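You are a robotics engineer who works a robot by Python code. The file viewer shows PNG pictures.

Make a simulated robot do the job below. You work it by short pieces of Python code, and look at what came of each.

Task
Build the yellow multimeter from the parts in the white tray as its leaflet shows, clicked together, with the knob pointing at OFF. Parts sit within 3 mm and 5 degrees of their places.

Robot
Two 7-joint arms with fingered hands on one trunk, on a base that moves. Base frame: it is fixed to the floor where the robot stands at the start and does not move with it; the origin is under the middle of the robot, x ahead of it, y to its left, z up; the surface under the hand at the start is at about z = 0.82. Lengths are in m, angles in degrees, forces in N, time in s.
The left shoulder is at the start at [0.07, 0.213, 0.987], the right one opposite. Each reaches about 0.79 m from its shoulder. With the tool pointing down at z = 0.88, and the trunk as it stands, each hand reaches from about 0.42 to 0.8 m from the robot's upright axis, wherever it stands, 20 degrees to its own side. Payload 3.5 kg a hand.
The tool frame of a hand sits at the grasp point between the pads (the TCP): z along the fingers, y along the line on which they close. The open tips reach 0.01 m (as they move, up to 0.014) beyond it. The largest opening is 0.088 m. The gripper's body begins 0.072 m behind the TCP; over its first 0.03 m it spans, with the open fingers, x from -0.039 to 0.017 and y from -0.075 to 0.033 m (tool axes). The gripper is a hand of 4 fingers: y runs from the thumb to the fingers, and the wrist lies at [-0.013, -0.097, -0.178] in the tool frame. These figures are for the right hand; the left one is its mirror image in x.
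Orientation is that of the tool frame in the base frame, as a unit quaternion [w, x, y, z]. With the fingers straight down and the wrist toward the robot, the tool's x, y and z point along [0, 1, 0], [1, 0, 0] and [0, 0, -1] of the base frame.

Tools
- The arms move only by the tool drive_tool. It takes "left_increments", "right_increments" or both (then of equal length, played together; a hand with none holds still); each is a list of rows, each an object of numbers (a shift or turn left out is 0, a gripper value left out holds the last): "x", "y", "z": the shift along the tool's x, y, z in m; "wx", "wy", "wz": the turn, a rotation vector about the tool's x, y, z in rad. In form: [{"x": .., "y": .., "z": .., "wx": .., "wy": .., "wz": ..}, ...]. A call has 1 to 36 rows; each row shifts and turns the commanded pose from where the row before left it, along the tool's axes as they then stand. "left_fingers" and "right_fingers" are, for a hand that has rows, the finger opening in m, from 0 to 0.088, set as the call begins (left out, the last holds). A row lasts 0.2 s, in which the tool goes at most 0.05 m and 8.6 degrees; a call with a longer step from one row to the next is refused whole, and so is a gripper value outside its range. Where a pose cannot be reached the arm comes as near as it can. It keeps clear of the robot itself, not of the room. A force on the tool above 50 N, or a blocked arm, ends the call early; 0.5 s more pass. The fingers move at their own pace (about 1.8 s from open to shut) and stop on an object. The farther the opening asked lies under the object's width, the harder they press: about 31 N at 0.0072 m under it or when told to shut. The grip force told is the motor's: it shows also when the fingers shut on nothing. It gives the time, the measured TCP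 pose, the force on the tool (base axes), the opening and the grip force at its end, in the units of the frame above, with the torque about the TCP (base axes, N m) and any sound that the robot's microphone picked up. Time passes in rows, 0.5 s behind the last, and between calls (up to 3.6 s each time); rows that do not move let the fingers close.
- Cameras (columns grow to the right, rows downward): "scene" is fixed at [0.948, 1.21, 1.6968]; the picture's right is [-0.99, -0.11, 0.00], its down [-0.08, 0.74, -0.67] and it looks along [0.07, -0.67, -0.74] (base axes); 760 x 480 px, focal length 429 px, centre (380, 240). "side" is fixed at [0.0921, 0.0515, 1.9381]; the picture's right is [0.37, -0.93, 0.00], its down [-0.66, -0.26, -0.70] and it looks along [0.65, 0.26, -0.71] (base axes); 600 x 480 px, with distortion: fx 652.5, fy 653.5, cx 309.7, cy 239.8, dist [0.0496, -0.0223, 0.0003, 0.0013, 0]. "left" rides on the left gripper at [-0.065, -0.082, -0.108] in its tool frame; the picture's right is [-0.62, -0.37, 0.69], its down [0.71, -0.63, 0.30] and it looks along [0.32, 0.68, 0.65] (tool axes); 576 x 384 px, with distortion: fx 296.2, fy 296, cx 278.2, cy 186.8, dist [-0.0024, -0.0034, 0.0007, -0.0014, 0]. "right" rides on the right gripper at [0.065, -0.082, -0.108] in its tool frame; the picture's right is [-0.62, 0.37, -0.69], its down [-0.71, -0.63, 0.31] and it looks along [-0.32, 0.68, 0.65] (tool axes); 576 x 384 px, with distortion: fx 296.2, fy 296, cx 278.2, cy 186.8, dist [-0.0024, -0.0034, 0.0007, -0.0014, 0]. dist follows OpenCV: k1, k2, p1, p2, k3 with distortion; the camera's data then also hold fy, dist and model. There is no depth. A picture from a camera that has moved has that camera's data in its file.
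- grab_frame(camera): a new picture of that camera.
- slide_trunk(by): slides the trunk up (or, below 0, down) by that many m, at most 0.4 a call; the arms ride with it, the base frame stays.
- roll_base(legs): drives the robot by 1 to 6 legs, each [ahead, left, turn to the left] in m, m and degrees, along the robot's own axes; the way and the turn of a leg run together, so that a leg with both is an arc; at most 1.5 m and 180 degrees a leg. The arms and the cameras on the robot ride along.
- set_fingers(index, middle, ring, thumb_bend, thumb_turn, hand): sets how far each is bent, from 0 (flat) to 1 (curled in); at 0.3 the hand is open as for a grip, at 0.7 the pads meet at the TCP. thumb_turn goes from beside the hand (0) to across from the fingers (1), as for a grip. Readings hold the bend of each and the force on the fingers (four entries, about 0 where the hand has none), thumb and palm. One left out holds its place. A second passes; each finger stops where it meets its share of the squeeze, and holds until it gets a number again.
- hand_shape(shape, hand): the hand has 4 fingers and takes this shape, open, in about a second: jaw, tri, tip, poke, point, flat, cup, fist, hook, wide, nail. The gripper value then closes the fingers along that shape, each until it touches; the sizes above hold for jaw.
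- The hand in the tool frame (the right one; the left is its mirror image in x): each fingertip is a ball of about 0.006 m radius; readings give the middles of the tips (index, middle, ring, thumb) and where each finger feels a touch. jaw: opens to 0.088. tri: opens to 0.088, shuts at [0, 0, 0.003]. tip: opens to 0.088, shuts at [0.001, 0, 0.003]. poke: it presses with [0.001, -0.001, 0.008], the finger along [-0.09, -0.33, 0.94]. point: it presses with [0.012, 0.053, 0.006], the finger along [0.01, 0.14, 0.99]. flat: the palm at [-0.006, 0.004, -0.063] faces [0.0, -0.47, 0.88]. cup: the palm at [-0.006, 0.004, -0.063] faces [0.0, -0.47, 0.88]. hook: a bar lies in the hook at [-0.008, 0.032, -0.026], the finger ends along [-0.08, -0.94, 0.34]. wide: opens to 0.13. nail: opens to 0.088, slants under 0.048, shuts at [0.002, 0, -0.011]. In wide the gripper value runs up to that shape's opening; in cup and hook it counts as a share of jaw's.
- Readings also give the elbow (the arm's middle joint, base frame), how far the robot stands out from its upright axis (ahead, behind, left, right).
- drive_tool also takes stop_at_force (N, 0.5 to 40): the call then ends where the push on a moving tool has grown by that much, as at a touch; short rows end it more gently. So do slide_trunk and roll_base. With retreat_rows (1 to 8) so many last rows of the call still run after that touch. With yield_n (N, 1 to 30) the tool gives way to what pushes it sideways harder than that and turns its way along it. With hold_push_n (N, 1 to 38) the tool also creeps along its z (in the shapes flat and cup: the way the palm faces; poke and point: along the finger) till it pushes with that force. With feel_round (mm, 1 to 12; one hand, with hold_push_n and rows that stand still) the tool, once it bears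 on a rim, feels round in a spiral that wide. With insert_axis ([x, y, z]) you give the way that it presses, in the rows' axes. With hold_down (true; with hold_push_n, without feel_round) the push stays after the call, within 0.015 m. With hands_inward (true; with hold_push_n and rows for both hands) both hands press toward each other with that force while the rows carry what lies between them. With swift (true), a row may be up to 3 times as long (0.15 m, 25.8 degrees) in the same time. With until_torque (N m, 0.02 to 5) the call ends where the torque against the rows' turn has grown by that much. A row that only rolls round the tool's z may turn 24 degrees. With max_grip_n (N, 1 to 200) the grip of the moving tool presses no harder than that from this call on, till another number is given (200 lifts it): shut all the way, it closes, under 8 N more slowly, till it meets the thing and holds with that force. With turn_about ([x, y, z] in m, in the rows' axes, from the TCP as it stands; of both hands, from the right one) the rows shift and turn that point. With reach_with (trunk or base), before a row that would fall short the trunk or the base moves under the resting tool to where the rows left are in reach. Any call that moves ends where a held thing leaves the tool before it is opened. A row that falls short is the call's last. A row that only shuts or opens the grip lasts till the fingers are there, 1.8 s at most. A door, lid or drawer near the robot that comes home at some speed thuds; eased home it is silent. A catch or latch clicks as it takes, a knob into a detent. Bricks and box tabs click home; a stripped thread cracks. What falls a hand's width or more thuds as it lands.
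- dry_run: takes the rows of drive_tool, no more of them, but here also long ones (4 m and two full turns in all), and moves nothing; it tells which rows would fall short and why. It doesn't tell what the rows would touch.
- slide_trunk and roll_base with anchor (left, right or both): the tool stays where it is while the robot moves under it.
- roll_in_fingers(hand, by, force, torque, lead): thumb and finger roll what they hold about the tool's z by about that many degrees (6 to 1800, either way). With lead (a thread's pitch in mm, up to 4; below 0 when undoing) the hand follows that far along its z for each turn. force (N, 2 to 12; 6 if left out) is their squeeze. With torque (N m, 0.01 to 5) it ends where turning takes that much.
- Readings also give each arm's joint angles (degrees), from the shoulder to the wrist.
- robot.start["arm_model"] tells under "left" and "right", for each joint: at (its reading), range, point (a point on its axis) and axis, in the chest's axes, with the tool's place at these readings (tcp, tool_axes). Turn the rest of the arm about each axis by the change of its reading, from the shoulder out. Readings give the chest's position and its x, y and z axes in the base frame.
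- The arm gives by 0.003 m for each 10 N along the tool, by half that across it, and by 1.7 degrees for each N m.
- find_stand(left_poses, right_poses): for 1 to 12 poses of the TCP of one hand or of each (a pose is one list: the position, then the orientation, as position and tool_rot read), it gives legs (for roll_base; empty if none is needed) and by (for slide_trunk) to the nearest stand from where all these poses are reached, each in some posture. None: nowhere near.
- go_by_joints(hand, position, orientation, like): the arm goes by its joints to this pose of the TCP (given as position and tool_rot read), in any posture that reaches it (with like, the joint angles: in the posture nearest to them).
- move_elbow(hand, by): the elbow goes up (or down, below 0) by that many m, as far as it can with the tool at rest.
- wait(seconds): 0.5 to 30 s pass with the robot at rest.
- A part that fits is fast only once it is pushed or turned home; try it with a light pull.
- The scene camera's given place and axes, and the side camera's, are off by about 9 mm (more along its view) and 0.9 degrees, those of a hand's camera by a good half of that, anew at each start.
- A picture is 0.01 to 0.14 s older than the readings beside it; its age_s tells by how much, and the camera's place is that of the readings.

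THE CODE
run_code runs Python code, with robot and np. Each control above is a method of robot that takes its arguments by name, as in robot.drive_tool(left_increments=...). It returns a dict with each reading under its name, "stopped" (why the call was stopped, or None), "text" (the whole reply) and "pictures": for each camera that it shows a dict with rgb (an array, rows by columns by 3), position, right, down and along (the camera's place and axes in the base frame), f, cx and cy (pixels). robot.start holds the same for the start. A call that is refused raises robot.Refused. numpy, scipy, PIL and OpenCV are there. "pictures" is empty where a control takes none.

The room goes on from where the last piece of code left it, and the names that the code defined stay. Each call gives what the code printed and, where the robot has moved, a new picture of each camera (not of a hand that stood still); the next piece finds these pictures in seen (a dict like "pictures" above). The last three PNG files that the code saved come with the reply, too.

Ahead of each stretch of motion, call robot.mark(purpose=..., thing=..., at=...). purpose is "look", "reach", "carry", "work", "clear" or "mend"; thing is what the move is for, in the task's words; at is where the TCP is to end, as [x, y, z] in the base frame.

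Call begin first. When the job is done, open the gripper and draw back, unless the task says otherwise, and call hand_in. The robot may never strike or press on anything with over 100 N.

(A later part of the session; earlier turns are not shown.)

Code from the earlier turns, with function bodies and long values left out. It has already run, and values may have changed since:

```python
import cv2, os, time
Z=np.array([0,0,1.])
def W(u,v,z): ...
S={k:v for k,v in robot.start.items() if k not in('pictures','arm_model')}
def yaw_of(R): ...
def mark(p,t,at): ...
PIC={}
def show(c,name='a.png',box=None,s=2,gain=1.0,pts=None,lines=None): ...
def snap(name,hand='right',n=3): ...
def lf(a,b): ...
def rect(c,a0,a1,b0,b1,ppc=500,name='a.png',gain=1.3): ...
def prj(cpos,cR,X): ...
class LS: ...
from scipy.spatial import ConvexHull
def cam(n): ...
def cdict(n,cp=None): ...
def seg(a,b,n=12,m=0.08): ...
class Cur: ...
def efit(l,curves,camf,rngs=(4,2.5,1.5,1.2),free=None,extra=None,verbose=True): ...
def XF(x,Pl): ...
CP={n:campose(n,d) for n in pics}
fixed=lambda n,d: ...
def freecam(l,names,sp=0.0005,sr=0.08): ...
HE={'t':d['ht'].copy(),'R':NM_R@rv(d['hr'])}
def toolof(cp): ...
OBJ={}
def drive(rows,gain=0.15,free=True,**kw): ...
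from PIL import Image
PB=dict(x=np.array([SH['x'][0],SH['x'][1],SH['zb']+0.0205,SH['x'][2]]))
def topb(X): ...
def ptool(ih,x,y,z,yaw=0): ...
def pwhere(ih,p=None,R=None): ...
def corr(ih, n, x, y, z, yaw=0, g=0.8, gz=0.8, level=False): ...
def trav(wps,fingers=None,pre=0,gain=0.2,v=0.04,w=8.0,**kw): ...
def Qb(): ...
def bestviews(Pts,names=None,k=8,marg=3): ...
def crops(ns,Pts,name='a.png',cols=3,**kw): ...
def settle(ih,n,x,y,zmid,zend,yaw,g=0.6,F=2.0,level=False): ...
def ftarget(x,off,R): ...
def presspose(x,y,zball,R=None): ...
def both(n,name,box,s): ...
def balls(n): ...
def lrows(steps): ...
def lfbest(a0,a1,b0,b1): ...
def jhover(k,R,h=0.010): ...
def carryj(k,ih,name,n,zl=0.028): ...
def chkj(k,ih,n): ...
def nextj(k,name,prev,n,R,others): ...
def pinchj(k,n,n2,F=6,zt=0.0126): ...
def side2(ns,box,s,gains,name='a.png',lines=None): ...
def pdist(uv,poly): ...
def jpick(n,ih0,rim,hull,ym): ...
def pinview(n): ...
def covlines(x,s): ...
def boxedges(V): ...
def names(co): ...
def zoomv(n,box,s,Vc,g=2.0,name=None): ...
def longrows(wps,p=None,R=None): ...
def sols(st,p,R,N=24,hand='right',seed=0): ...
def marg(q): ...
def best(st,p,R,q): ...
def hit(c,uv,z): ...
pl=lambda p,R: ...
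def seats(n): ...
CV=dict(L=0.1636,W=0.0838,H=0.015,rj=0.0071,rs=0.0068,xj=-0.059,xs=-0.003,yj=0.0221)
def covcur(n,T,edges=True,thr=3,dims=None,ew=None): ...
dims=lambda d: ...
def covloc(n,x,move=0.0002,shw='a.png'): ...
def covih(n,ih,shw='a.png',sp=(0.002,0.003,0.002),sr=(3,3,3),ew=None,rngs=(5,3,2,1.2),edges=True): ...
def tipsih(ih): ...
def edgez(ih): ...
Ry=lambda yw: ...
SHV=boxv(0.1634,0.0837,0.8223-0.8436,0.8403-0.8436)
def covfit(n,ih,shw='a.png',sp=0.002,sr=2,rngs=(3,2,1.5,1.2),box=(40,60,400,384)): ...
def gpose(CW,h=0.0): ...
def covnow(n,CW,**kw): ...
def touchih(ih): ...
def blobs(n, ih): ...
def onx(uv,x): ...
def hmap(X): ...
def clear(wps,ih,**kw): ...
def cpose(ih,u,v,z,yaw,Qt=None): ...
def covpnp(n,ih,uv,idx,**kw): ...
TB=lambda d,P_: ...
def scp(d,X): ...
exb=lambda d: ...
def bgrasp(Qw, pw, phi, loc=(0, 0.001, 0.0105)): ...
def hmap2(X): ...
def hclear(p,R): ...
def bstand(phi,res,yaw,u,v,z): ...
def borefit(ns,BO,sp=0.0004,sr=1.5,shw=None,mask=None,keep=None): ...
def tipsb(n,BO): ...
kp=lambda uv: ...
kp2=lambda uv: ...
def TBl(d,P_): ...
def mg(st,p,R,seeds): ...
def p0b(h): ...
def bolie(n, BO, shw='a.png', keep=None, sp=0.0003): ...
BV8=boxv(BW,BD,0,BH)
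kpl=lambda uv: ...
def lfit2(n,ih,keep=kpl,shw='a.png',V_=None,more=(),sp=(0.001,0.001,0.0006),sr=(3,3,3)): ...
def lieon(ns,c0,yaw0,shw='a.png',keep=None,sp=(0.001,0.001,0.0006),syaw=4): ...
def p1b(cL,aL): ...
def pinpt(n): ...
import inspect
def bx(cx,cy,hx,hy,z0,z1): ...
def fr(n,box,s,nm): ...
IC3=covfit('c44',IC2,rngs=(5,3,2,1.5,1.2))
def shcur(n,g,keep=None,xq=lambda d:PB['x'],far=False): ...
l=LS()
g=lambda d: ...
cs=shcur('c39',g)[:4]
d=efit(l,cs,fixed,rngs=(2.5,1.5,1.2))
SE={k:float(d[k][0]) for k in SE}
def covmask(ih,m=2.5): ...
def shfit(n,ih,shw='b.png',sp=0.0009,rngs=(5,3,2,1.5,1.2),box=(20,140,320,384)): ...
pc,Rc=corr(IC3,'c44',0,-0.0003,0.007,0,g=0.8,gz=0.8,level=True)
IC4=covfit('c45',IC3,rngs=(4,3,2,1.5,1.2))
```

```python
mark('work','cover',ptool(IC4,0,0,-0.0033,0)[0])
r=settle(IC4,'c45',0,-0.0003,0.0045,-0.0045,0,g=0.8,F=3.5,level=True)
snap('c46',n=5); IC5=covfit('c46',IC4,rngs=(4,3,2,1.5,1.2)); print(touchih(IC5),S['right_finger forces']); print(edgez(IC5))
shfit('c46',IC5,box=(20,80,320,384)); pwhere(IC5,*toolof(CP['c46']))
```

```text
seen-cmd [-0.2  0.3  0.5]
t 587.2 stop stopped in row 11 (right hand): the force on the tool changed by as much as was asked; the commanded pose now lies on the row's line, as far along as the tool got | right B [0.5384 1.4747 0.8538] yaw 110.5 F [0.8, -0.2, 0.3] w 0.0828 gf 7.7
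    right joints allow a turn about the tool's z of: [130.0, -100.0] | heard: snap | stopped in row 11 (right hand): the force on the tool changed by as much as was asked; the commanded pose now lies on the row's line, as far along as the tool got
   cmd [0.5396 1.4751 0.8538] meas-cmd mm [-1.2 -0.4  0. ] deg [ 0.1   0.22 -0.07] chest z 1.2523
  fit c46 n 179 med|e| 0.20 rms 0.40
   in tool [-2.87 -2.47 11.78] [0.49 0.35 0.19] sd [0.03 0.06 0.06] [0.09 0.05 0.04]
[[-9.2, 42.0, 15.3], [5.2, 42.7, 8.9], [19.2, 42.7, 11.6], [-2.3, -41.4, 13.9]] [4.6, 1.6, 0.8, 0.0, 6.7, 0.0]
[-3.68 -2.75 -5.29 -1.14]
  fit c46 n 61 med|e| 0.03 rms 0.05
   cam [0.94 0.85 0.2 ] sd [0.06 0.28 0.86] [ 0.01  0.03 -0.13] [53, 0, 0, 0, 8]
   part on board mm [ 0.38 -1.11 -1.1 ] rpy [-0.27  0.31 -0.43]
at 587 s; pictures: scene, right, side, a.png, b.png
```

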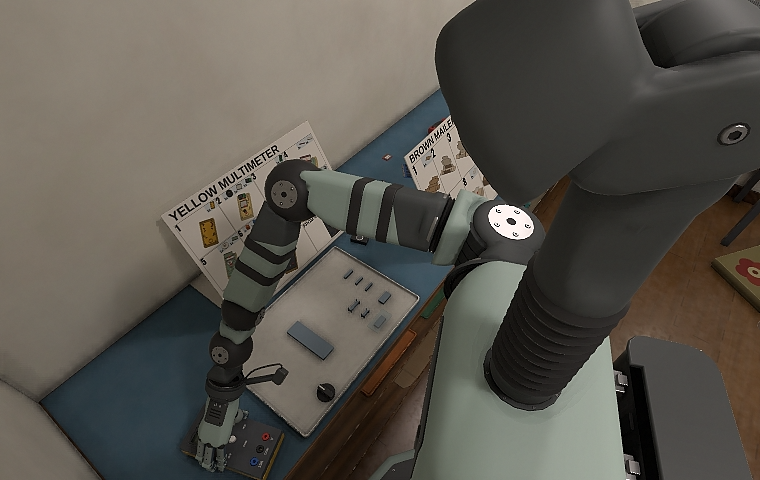

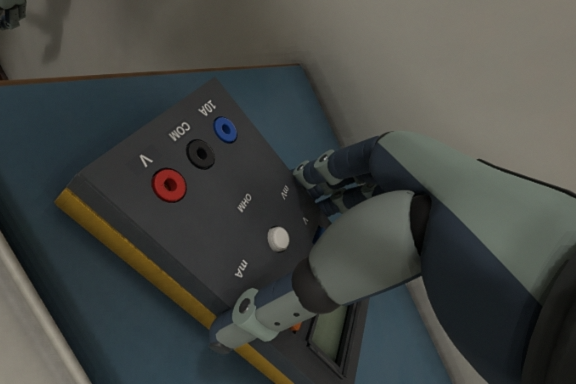

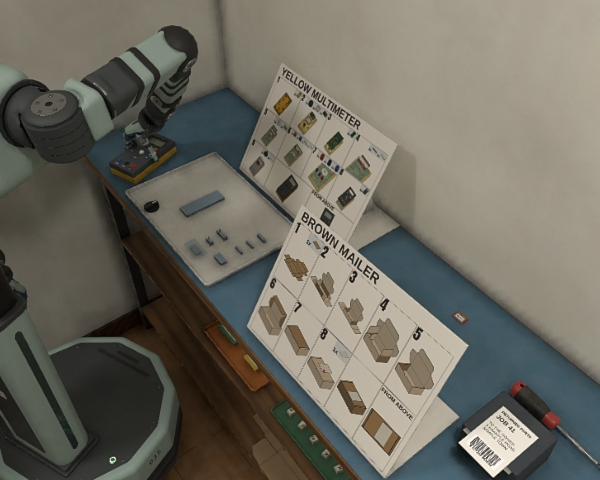

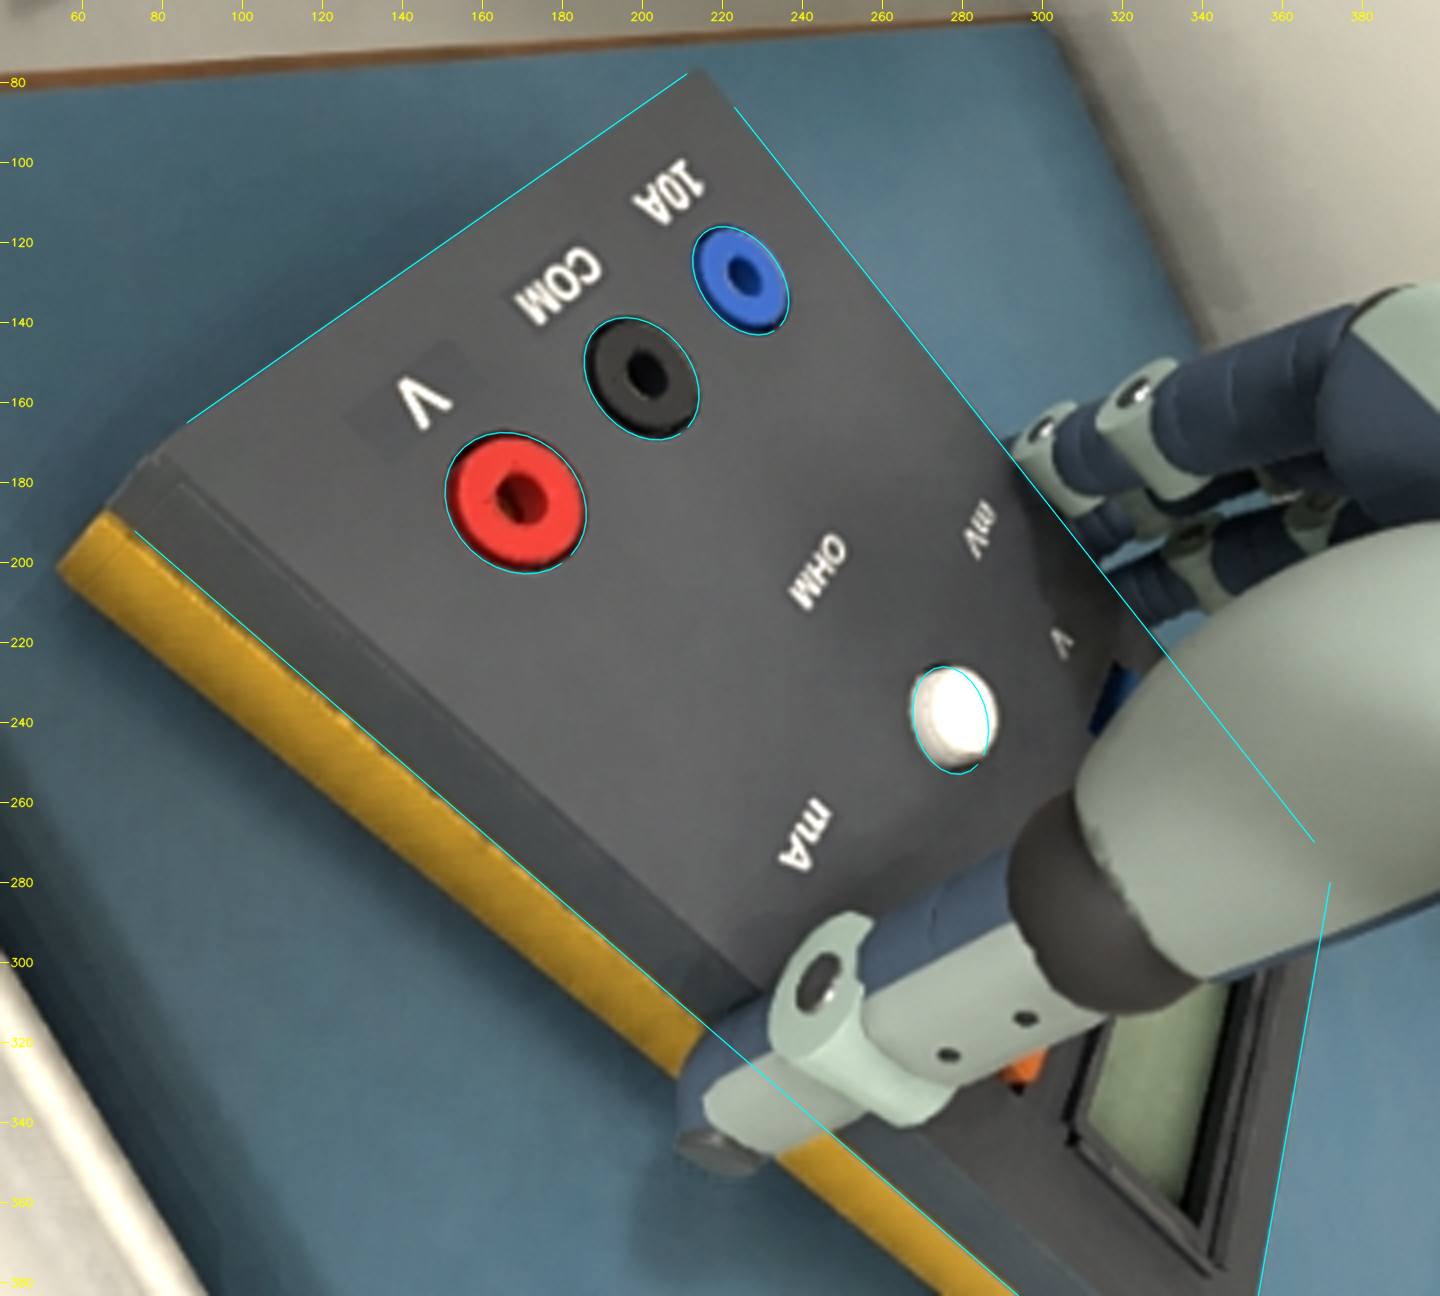

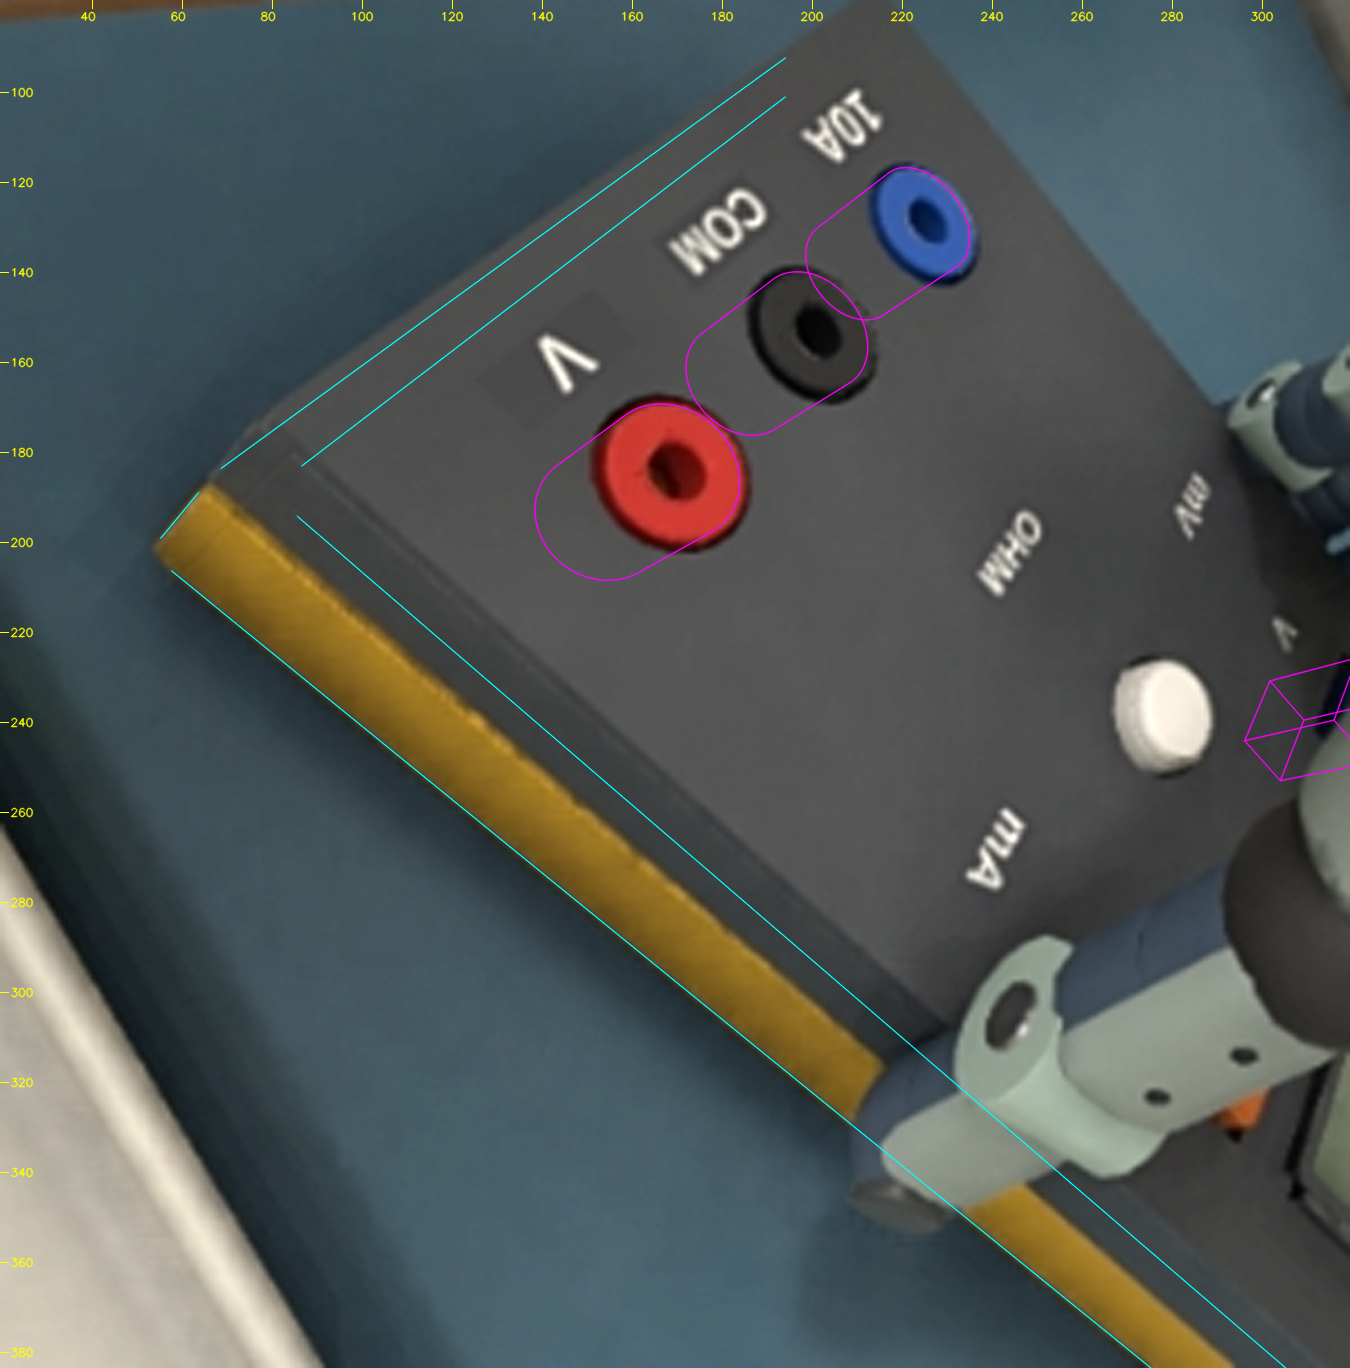

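```python
r=drive(lrows([(0,0,-0.9)]*5),free=False,stop_at_force=9)
snap('c47',n=5); IC6=covfit('c47',IC5,rngs=(4,3,2,1.5,1.2),shw=None); print(touchih(IC6),S['right_finger forces']); print(edgez(IC6))
shfit('c47',IC6,shw=None); pwhere(IC6,*toolof(CP['c47']))
show(PIC['c47'],'a.png',(45,155,135,245),14,1.8)
print(OBJ['jB']['V'][:,2].max())
```

```text
t 588.4 stop None | right B [0.5394 1.4759 0.8515] yaw 110.3 F [0.2, -1.2, 7.6] w 0.083 gf 8.1
    right joints allow a turn about the tool's z of: [130.0, -100.0]
   cmd [0.5396 1.4751 0.8493] meas-cmd mm [-0.1  0.8  2.2] deg [ 0.25  0.17 -0.18] chest z 1.2545
  fit c47 n 179 med|e| 0.20 rms 0.40
   in tool [-2.67 -3.01 10.14] [ 0.17  0.1  -0.05] sd [0.03 0.06 0.06] [0.09 0.05 0.04]
[[-8.8, 42.2, 14.9], [5.0, 43.3, 7.5], [20.1, 41.8, 11.6], [-2.5, -41.3, 14.5]] [5.0, 1.3, 0.5, 0.0, 8.9, 0.0]
[-5.45 -4.25 -7.06 -2.65]
  fit c47 n 58 med|e| 0.04 rms 0.05
   cam [ 0.6   0.1  -0.01] sd [0.06 0.28 0.86] [ 0.01  0.02 -0.09] [50, 0, 0, 0, 8]
   part on board mm [ 0.32 -0.79 -2.11] rpy [-0.35  0.31 -0.41]
0.014068021699037928
at 588 s; pictures: scene, side, a.png
```

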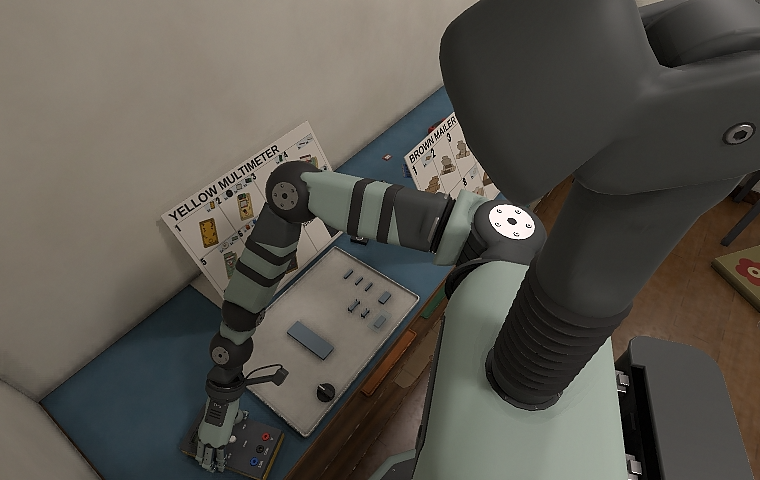

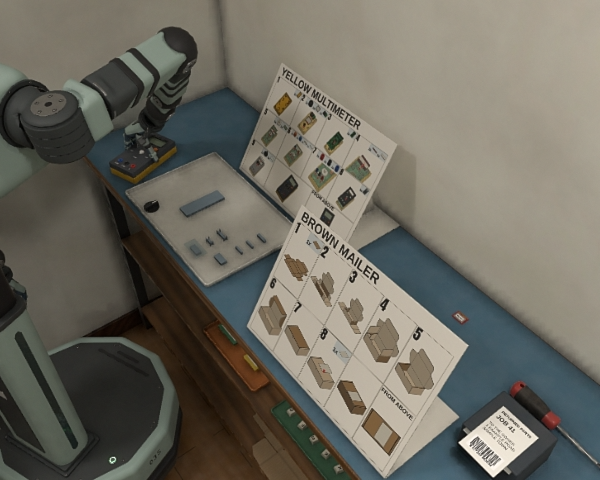

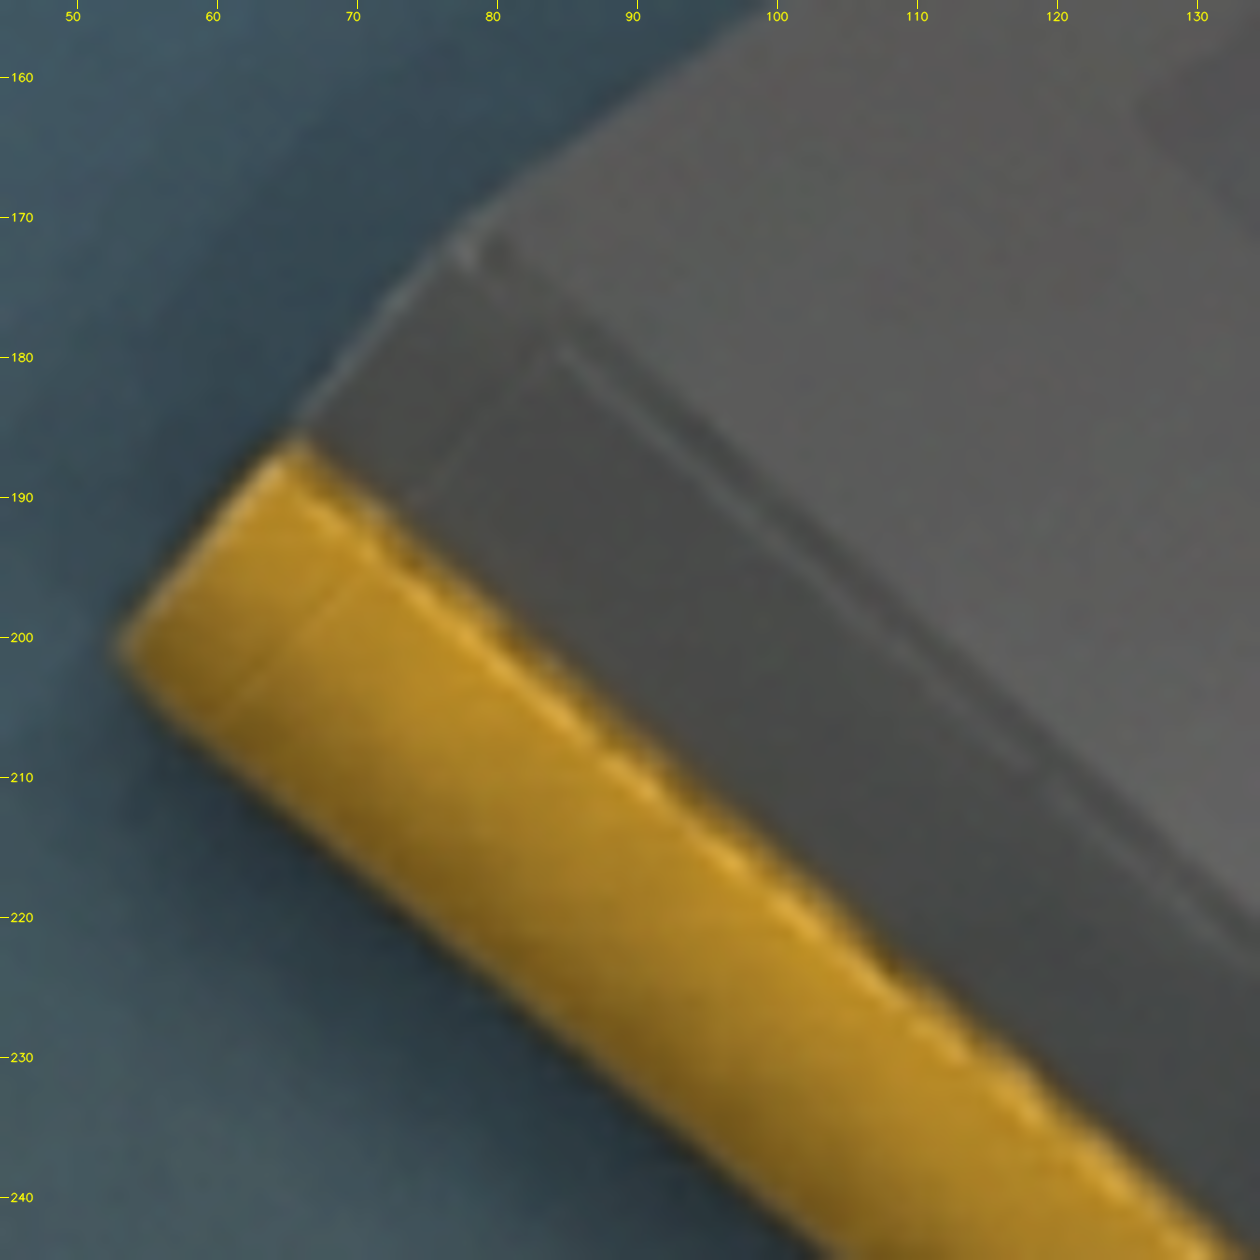

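```python
def crop(n,box,s,gain=1.8):
    im=np.asarray(PIC[n]['rgb'])[box[1]:box[3],box[0]:box[2]].astype(np.float32)*gain
    return cv2.resize(np.clip(im,0,255).astype(np.uint8),None,fx=s,fy=s,interpolation=cv2.INTER_CUBIC)
a=np.hstack([crop(n,(145,110,245,210),7) for n in ('c46','c47')]); b=np.hstack([crop(n,(255,205,355,255),7,1.3) for n in ('c46','c47')])
Image.fromarray(np.vstack([a,b])).save('a.png')
a=np.hstack([crop(n,(280,295,370,384),8,2.0) for n in ('c46','c47')]); Image.fromarray(a).save('b.png')
print({k:(OBJ[k]['V'].min(0),OBJ[k]['V'].max(0)) for k in OBJ if 'V' in OBJ[k]})
```

```text
{'fL': (array([-0.0031, -0.0109, -0.0031]), array([0.0031, 0.0109, 0.0031])), 'fS': (array([-0.0025, -0.0049, -0.0025]), array([0.0025, 0.0049, 0.0025])), 'jR': (array([-0.0061, -0.0061,  0.    ]), array([0.0061, 0.0061, 0.0142])), 'jB': (array([-0.0061, -0.0061,  0.    ]), array([0.0061, 0.0061, 0.0141])), 'jK': (array([-0.0061, -0.0061,  0.    ]), array([0.0061, 0.0061, 0.0141]))}
at 588 s; pictures: a.png, b.png
```

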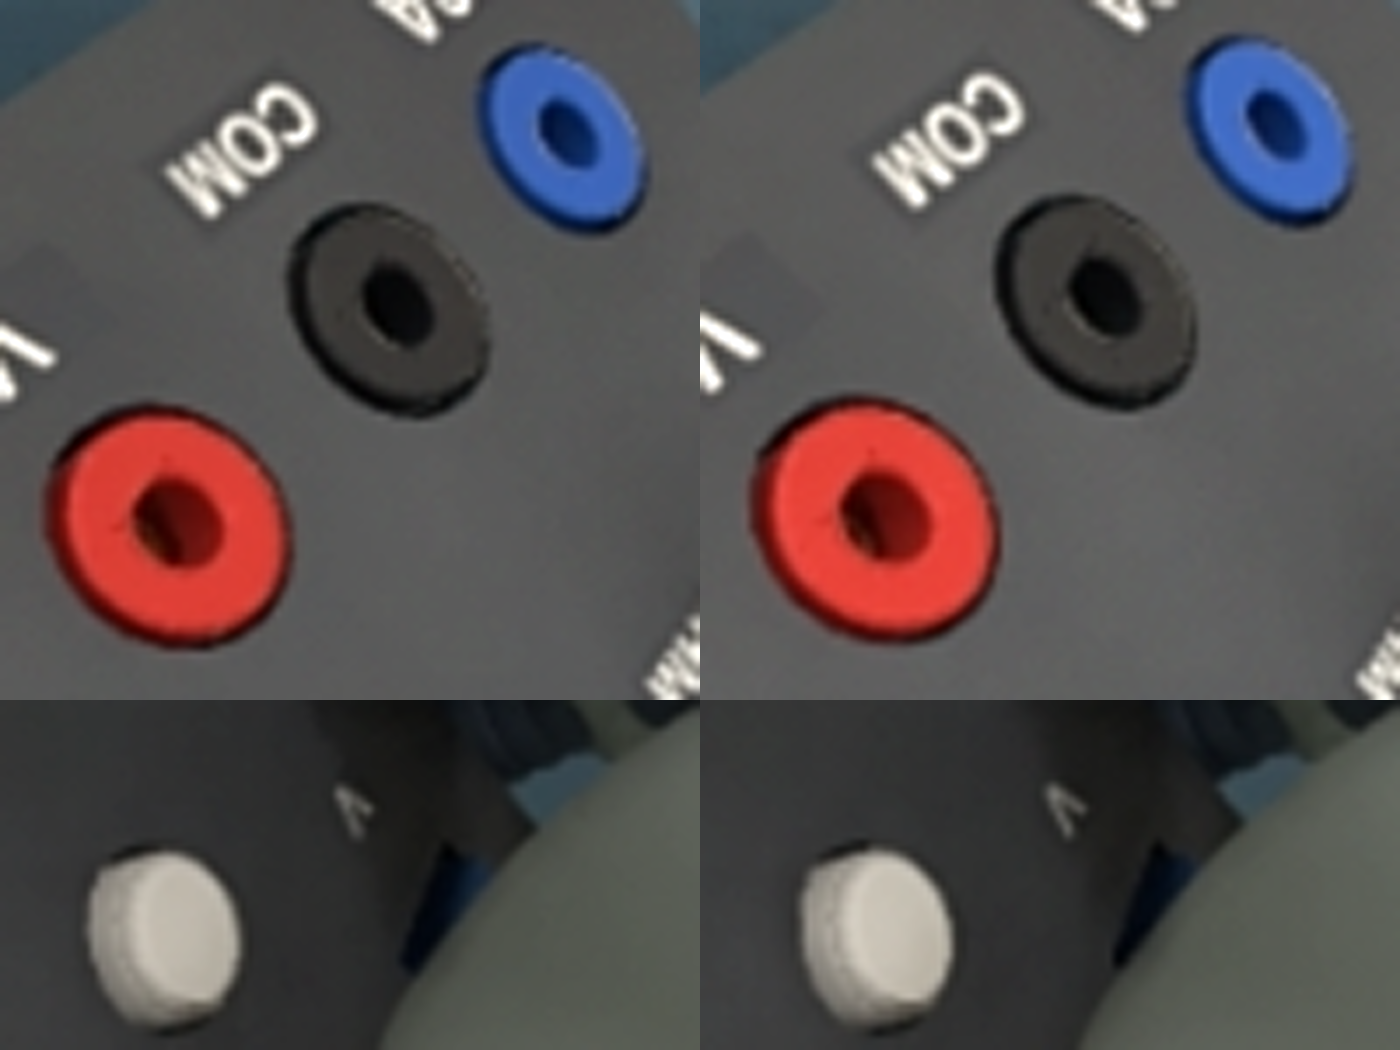

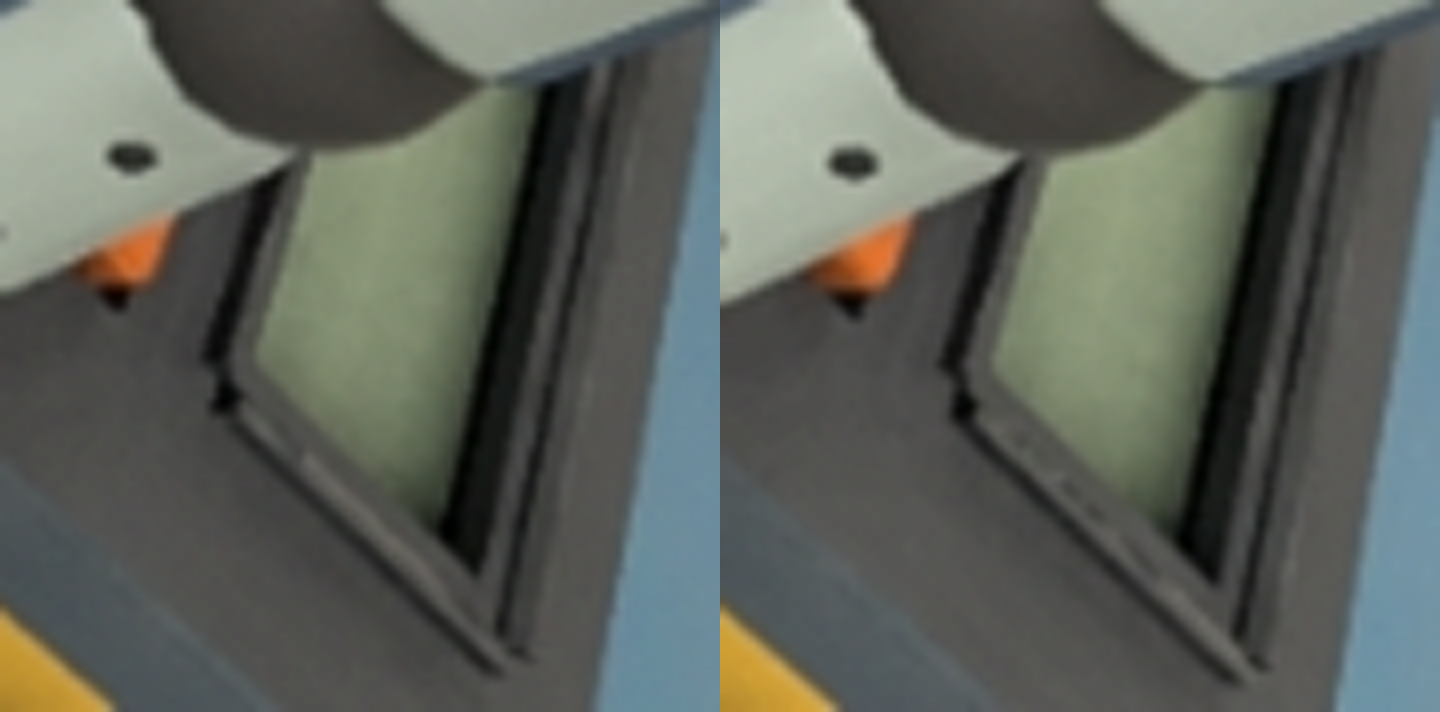

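```python
r=drive(lrows([(0,0,2.2),(0,0,2.3),(0,0,2.0),(0,0,1.5)])+[{}]*2,free=False)
snap('c48',n=5); IC7=covfit('c48',IC5,rngs=(4,3,2,1.5,1.2),shw=None); print(touchih(IC7),S['right_finger forces']); print(edgez(IC7))
pwhere(IC7,*toolof(cam('c48')))
a=np.hstack([crop(n,(45,155,135,245),8) for n in ('c47','c48')]); b=np.hstack([crop(n,(145,110,235,210),8) for n in ('c47','c48')]); Image.fromarray(np.vstack([a,b])).save('a.png')
```

```text
t 589.7 stop None | right B [0.5389 1.4762 0.8554] yaw 110.3 F [-0.2, -1.5, -2.4] w 0.0825 gf 8.0
    right joints allow a turn about the tool's z of: [130.0, -100.0]
   cmd [0.5396 1.4751 0.8573] meas-cmd mm [-0.7  1.  -1.9] deg [-0.16 -0.03 -0.19] chest z 1.2531
  fit c48 n 181 med|e| 0.20 rms 0.39
   in tool [-2.58 -2.65 13.33] [-0.02  0.06 -0.02] sd [0.03 0.06 0.06] [0.1  0.05 0.04]
[[-8.6, 42.2, 14.3], [5.5, 42.5, 10.7], [19.6, 42.7, 13.2], [-3.0, -41.3, 14.0]] [3.8, 1.7, 0.6, 0.0, 5.9, 0.1]
[-2.11 -1.21 -3.82  0.5 ]
   part on board mm [-0.4  -0.41 -1.55] rpy [-0.41  0.23 -0.32]
at 590 s; pictures: scene, right, side, a.png
```

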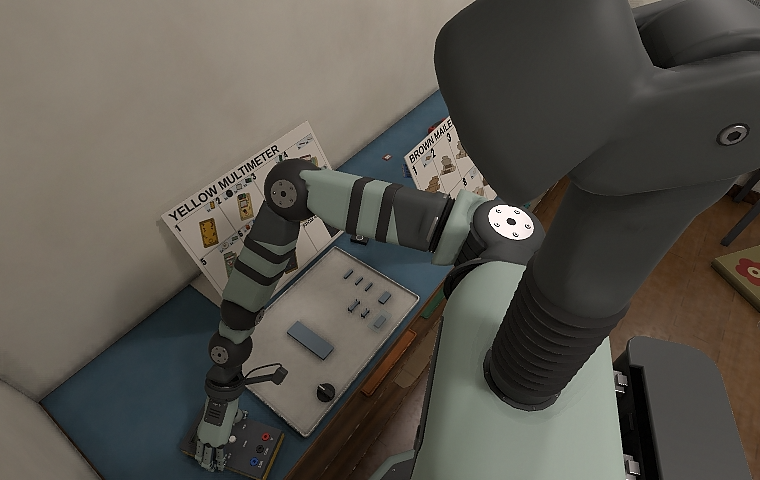

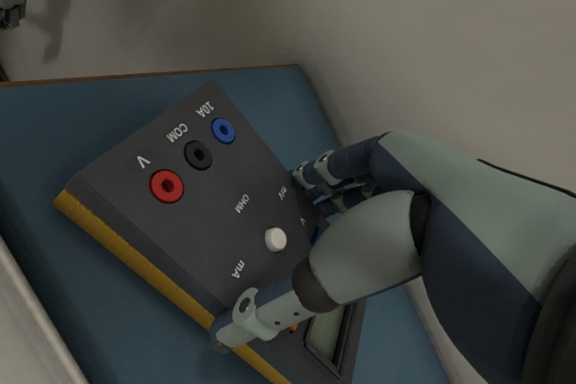

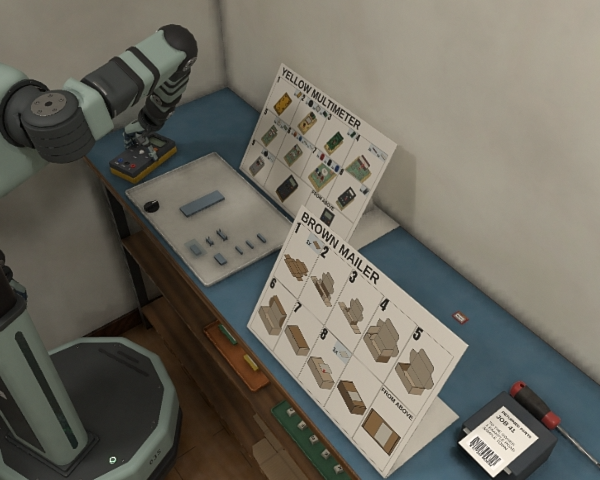

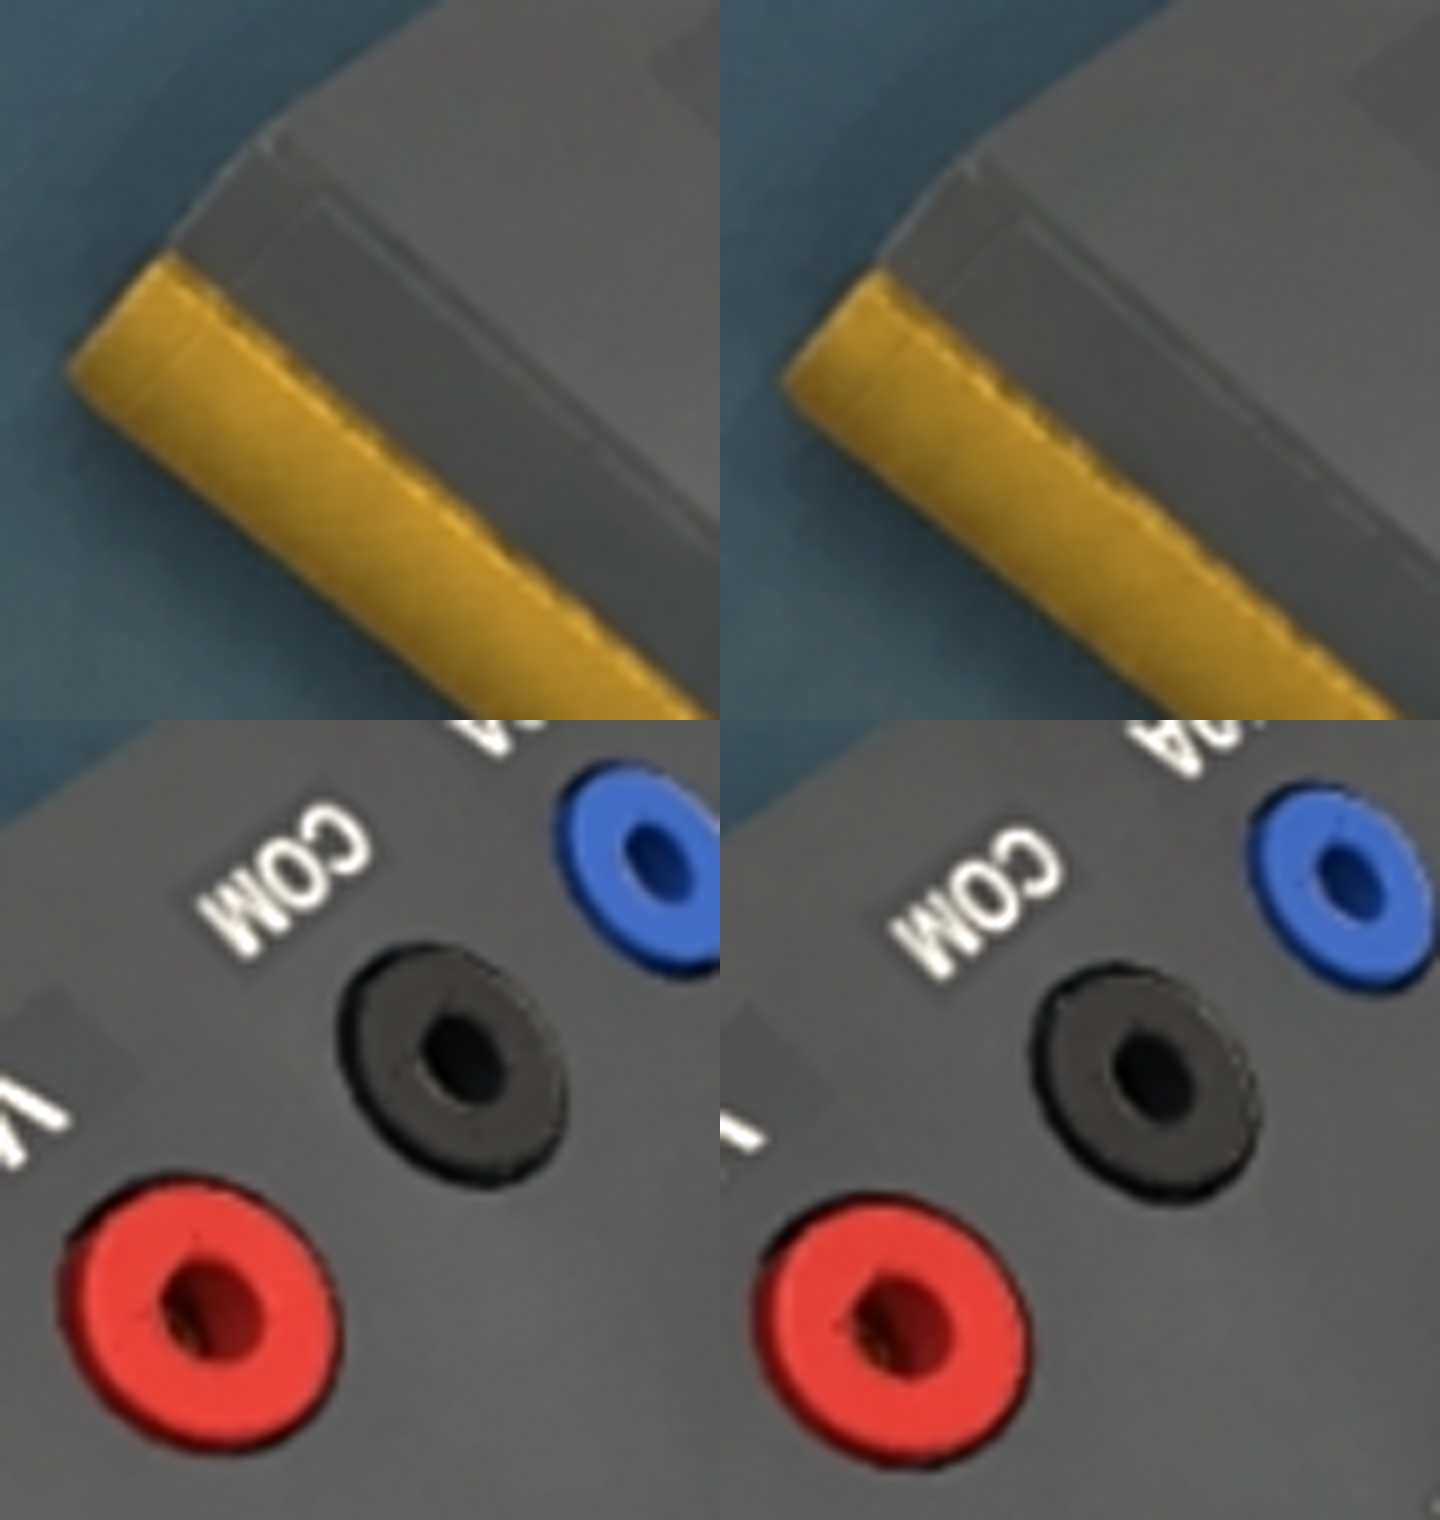

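```python
crp=crop
def crop(n,Pts,size=460,pad=8,gain=1.8,lines=None):
    uv=prj(*cam(n),Pts); c=(uv.min(0)+uv.max(0))/2; h=(uv.max(0)-uv.min(0)).max()/2+pad; s=size/(2*h)
    M=np.array([[s,0,size/2-s*c[0]],[0,s,size/2-s*c[1]]]); im=cv2.warpAffine(np.clip(np.asarray(PIC[n]['rgb'])*float(gain),0,255).astype(np.uint8),M,(size,size),flags=cv2.INTER_CUBIC)
    for L in (lines or []):
        q=(prj(*cam(n),L)@M[:,:2].T+M[:,2])*16; cv2.polylines(im,[q.astype(np.int32)],False,(0,255,255),1,cv2.LINE_AA,4)
    cv2.putText(im,n,(5,16),0,0.55,(255,255,0),1,cv2.LINE_AA); return im
cell=lf(np.array([0,1,1,0.]),np.array([2,2,3,3.])).reshape(-1,3); print(bestviews(cell))
cell2=lf(np.array([3,4,4,3.]),np.array([2,2,3,3.])).reshape(-1,3); print(bestviews(cell2))
ims=[]
for n in [b[1] for b in bestviews(cell)[:3]]:
    rect(cdict(n),0,1,2,3,480,'t.png',1.6); ims.append(np.asarray(Image.open('t.png')))
Image.fromarray(np.hstack(ims)).save('a.png')
ims=[]
for n in [b[1] for b in bestviews(cell2)[:3]]:
    rect(cdict(n),3,4,2,3,480,'t.png',1.6); ims.append(np.asarray(Image.open('t.png')))
Image.fromarray(np.hstack(ims)).save('b.png')
KP=np.array([W(0.48+a*0.022,1.29+b*0.022,z) for a in (-1,1) for b in (-1,1) for z in (0.825,0.842)]); bv=bestviews(KP,k=12); print(bv)
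crops([b[1] for b in bv[:9]],KP,'c.png',pad=2,gain=2.4)
```

```text
[(123.62656155088995, 'k7', array([454., 289.])), (100.50726907441619, 'j3', array([397.,  77.])), (100.04194019753201, 'j2', array([398.,  78.])), (100.00857153559983, 'c12', array([478., 100.])), (99.97485659864032, 'c13', array([478., 100.])), (99.81811837598644, 'c14', array([478., 100.])), (99.54981964417493, 'c15', array([477., 101.])), (98.15916974370504, 'c16', array([406., 149.]))]
[(113.02521012073204, 'a2', array([433., 223.])), (105.93154728323466, 'a1', array([407., 229.])), (105.51425072672954, 'a0', array([406., 230.])), (95.71841757886945, 'z2', array([435., 164.])), (95.33208287320858, 'z3', array([433., 164.])), (93.36994826933449, 'o3', array([474., 252.])), (92.3890977299552, 'o2', array([472., 253.])), (91.34112100499681, 'k2', array([401., 108.]))]
[(76.35938423493657, 'p1', array([176.,  75.])), (74.36597310046098, 'p7', array([197.,  54.])), (71.63334320677515, 'p10', array([186.,  66.])), (59.00355359802843, 'c4', array([406., 328.])), (58.74081731275239, 'c5', array([408., 327.])), (56.47236724208099, 'c3', array([385., 325.])), (55.153455871515405, 'c6', array([369., 329.])), (55.153455871515405, 'c7', array([369., 329.])), (55.1213349170639, 'c8', array([369., 329.])), (31.88784825410472, 'r8', array([175., 109.]))]
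at 590 s; pictures: t.png, b.png, c.png
```

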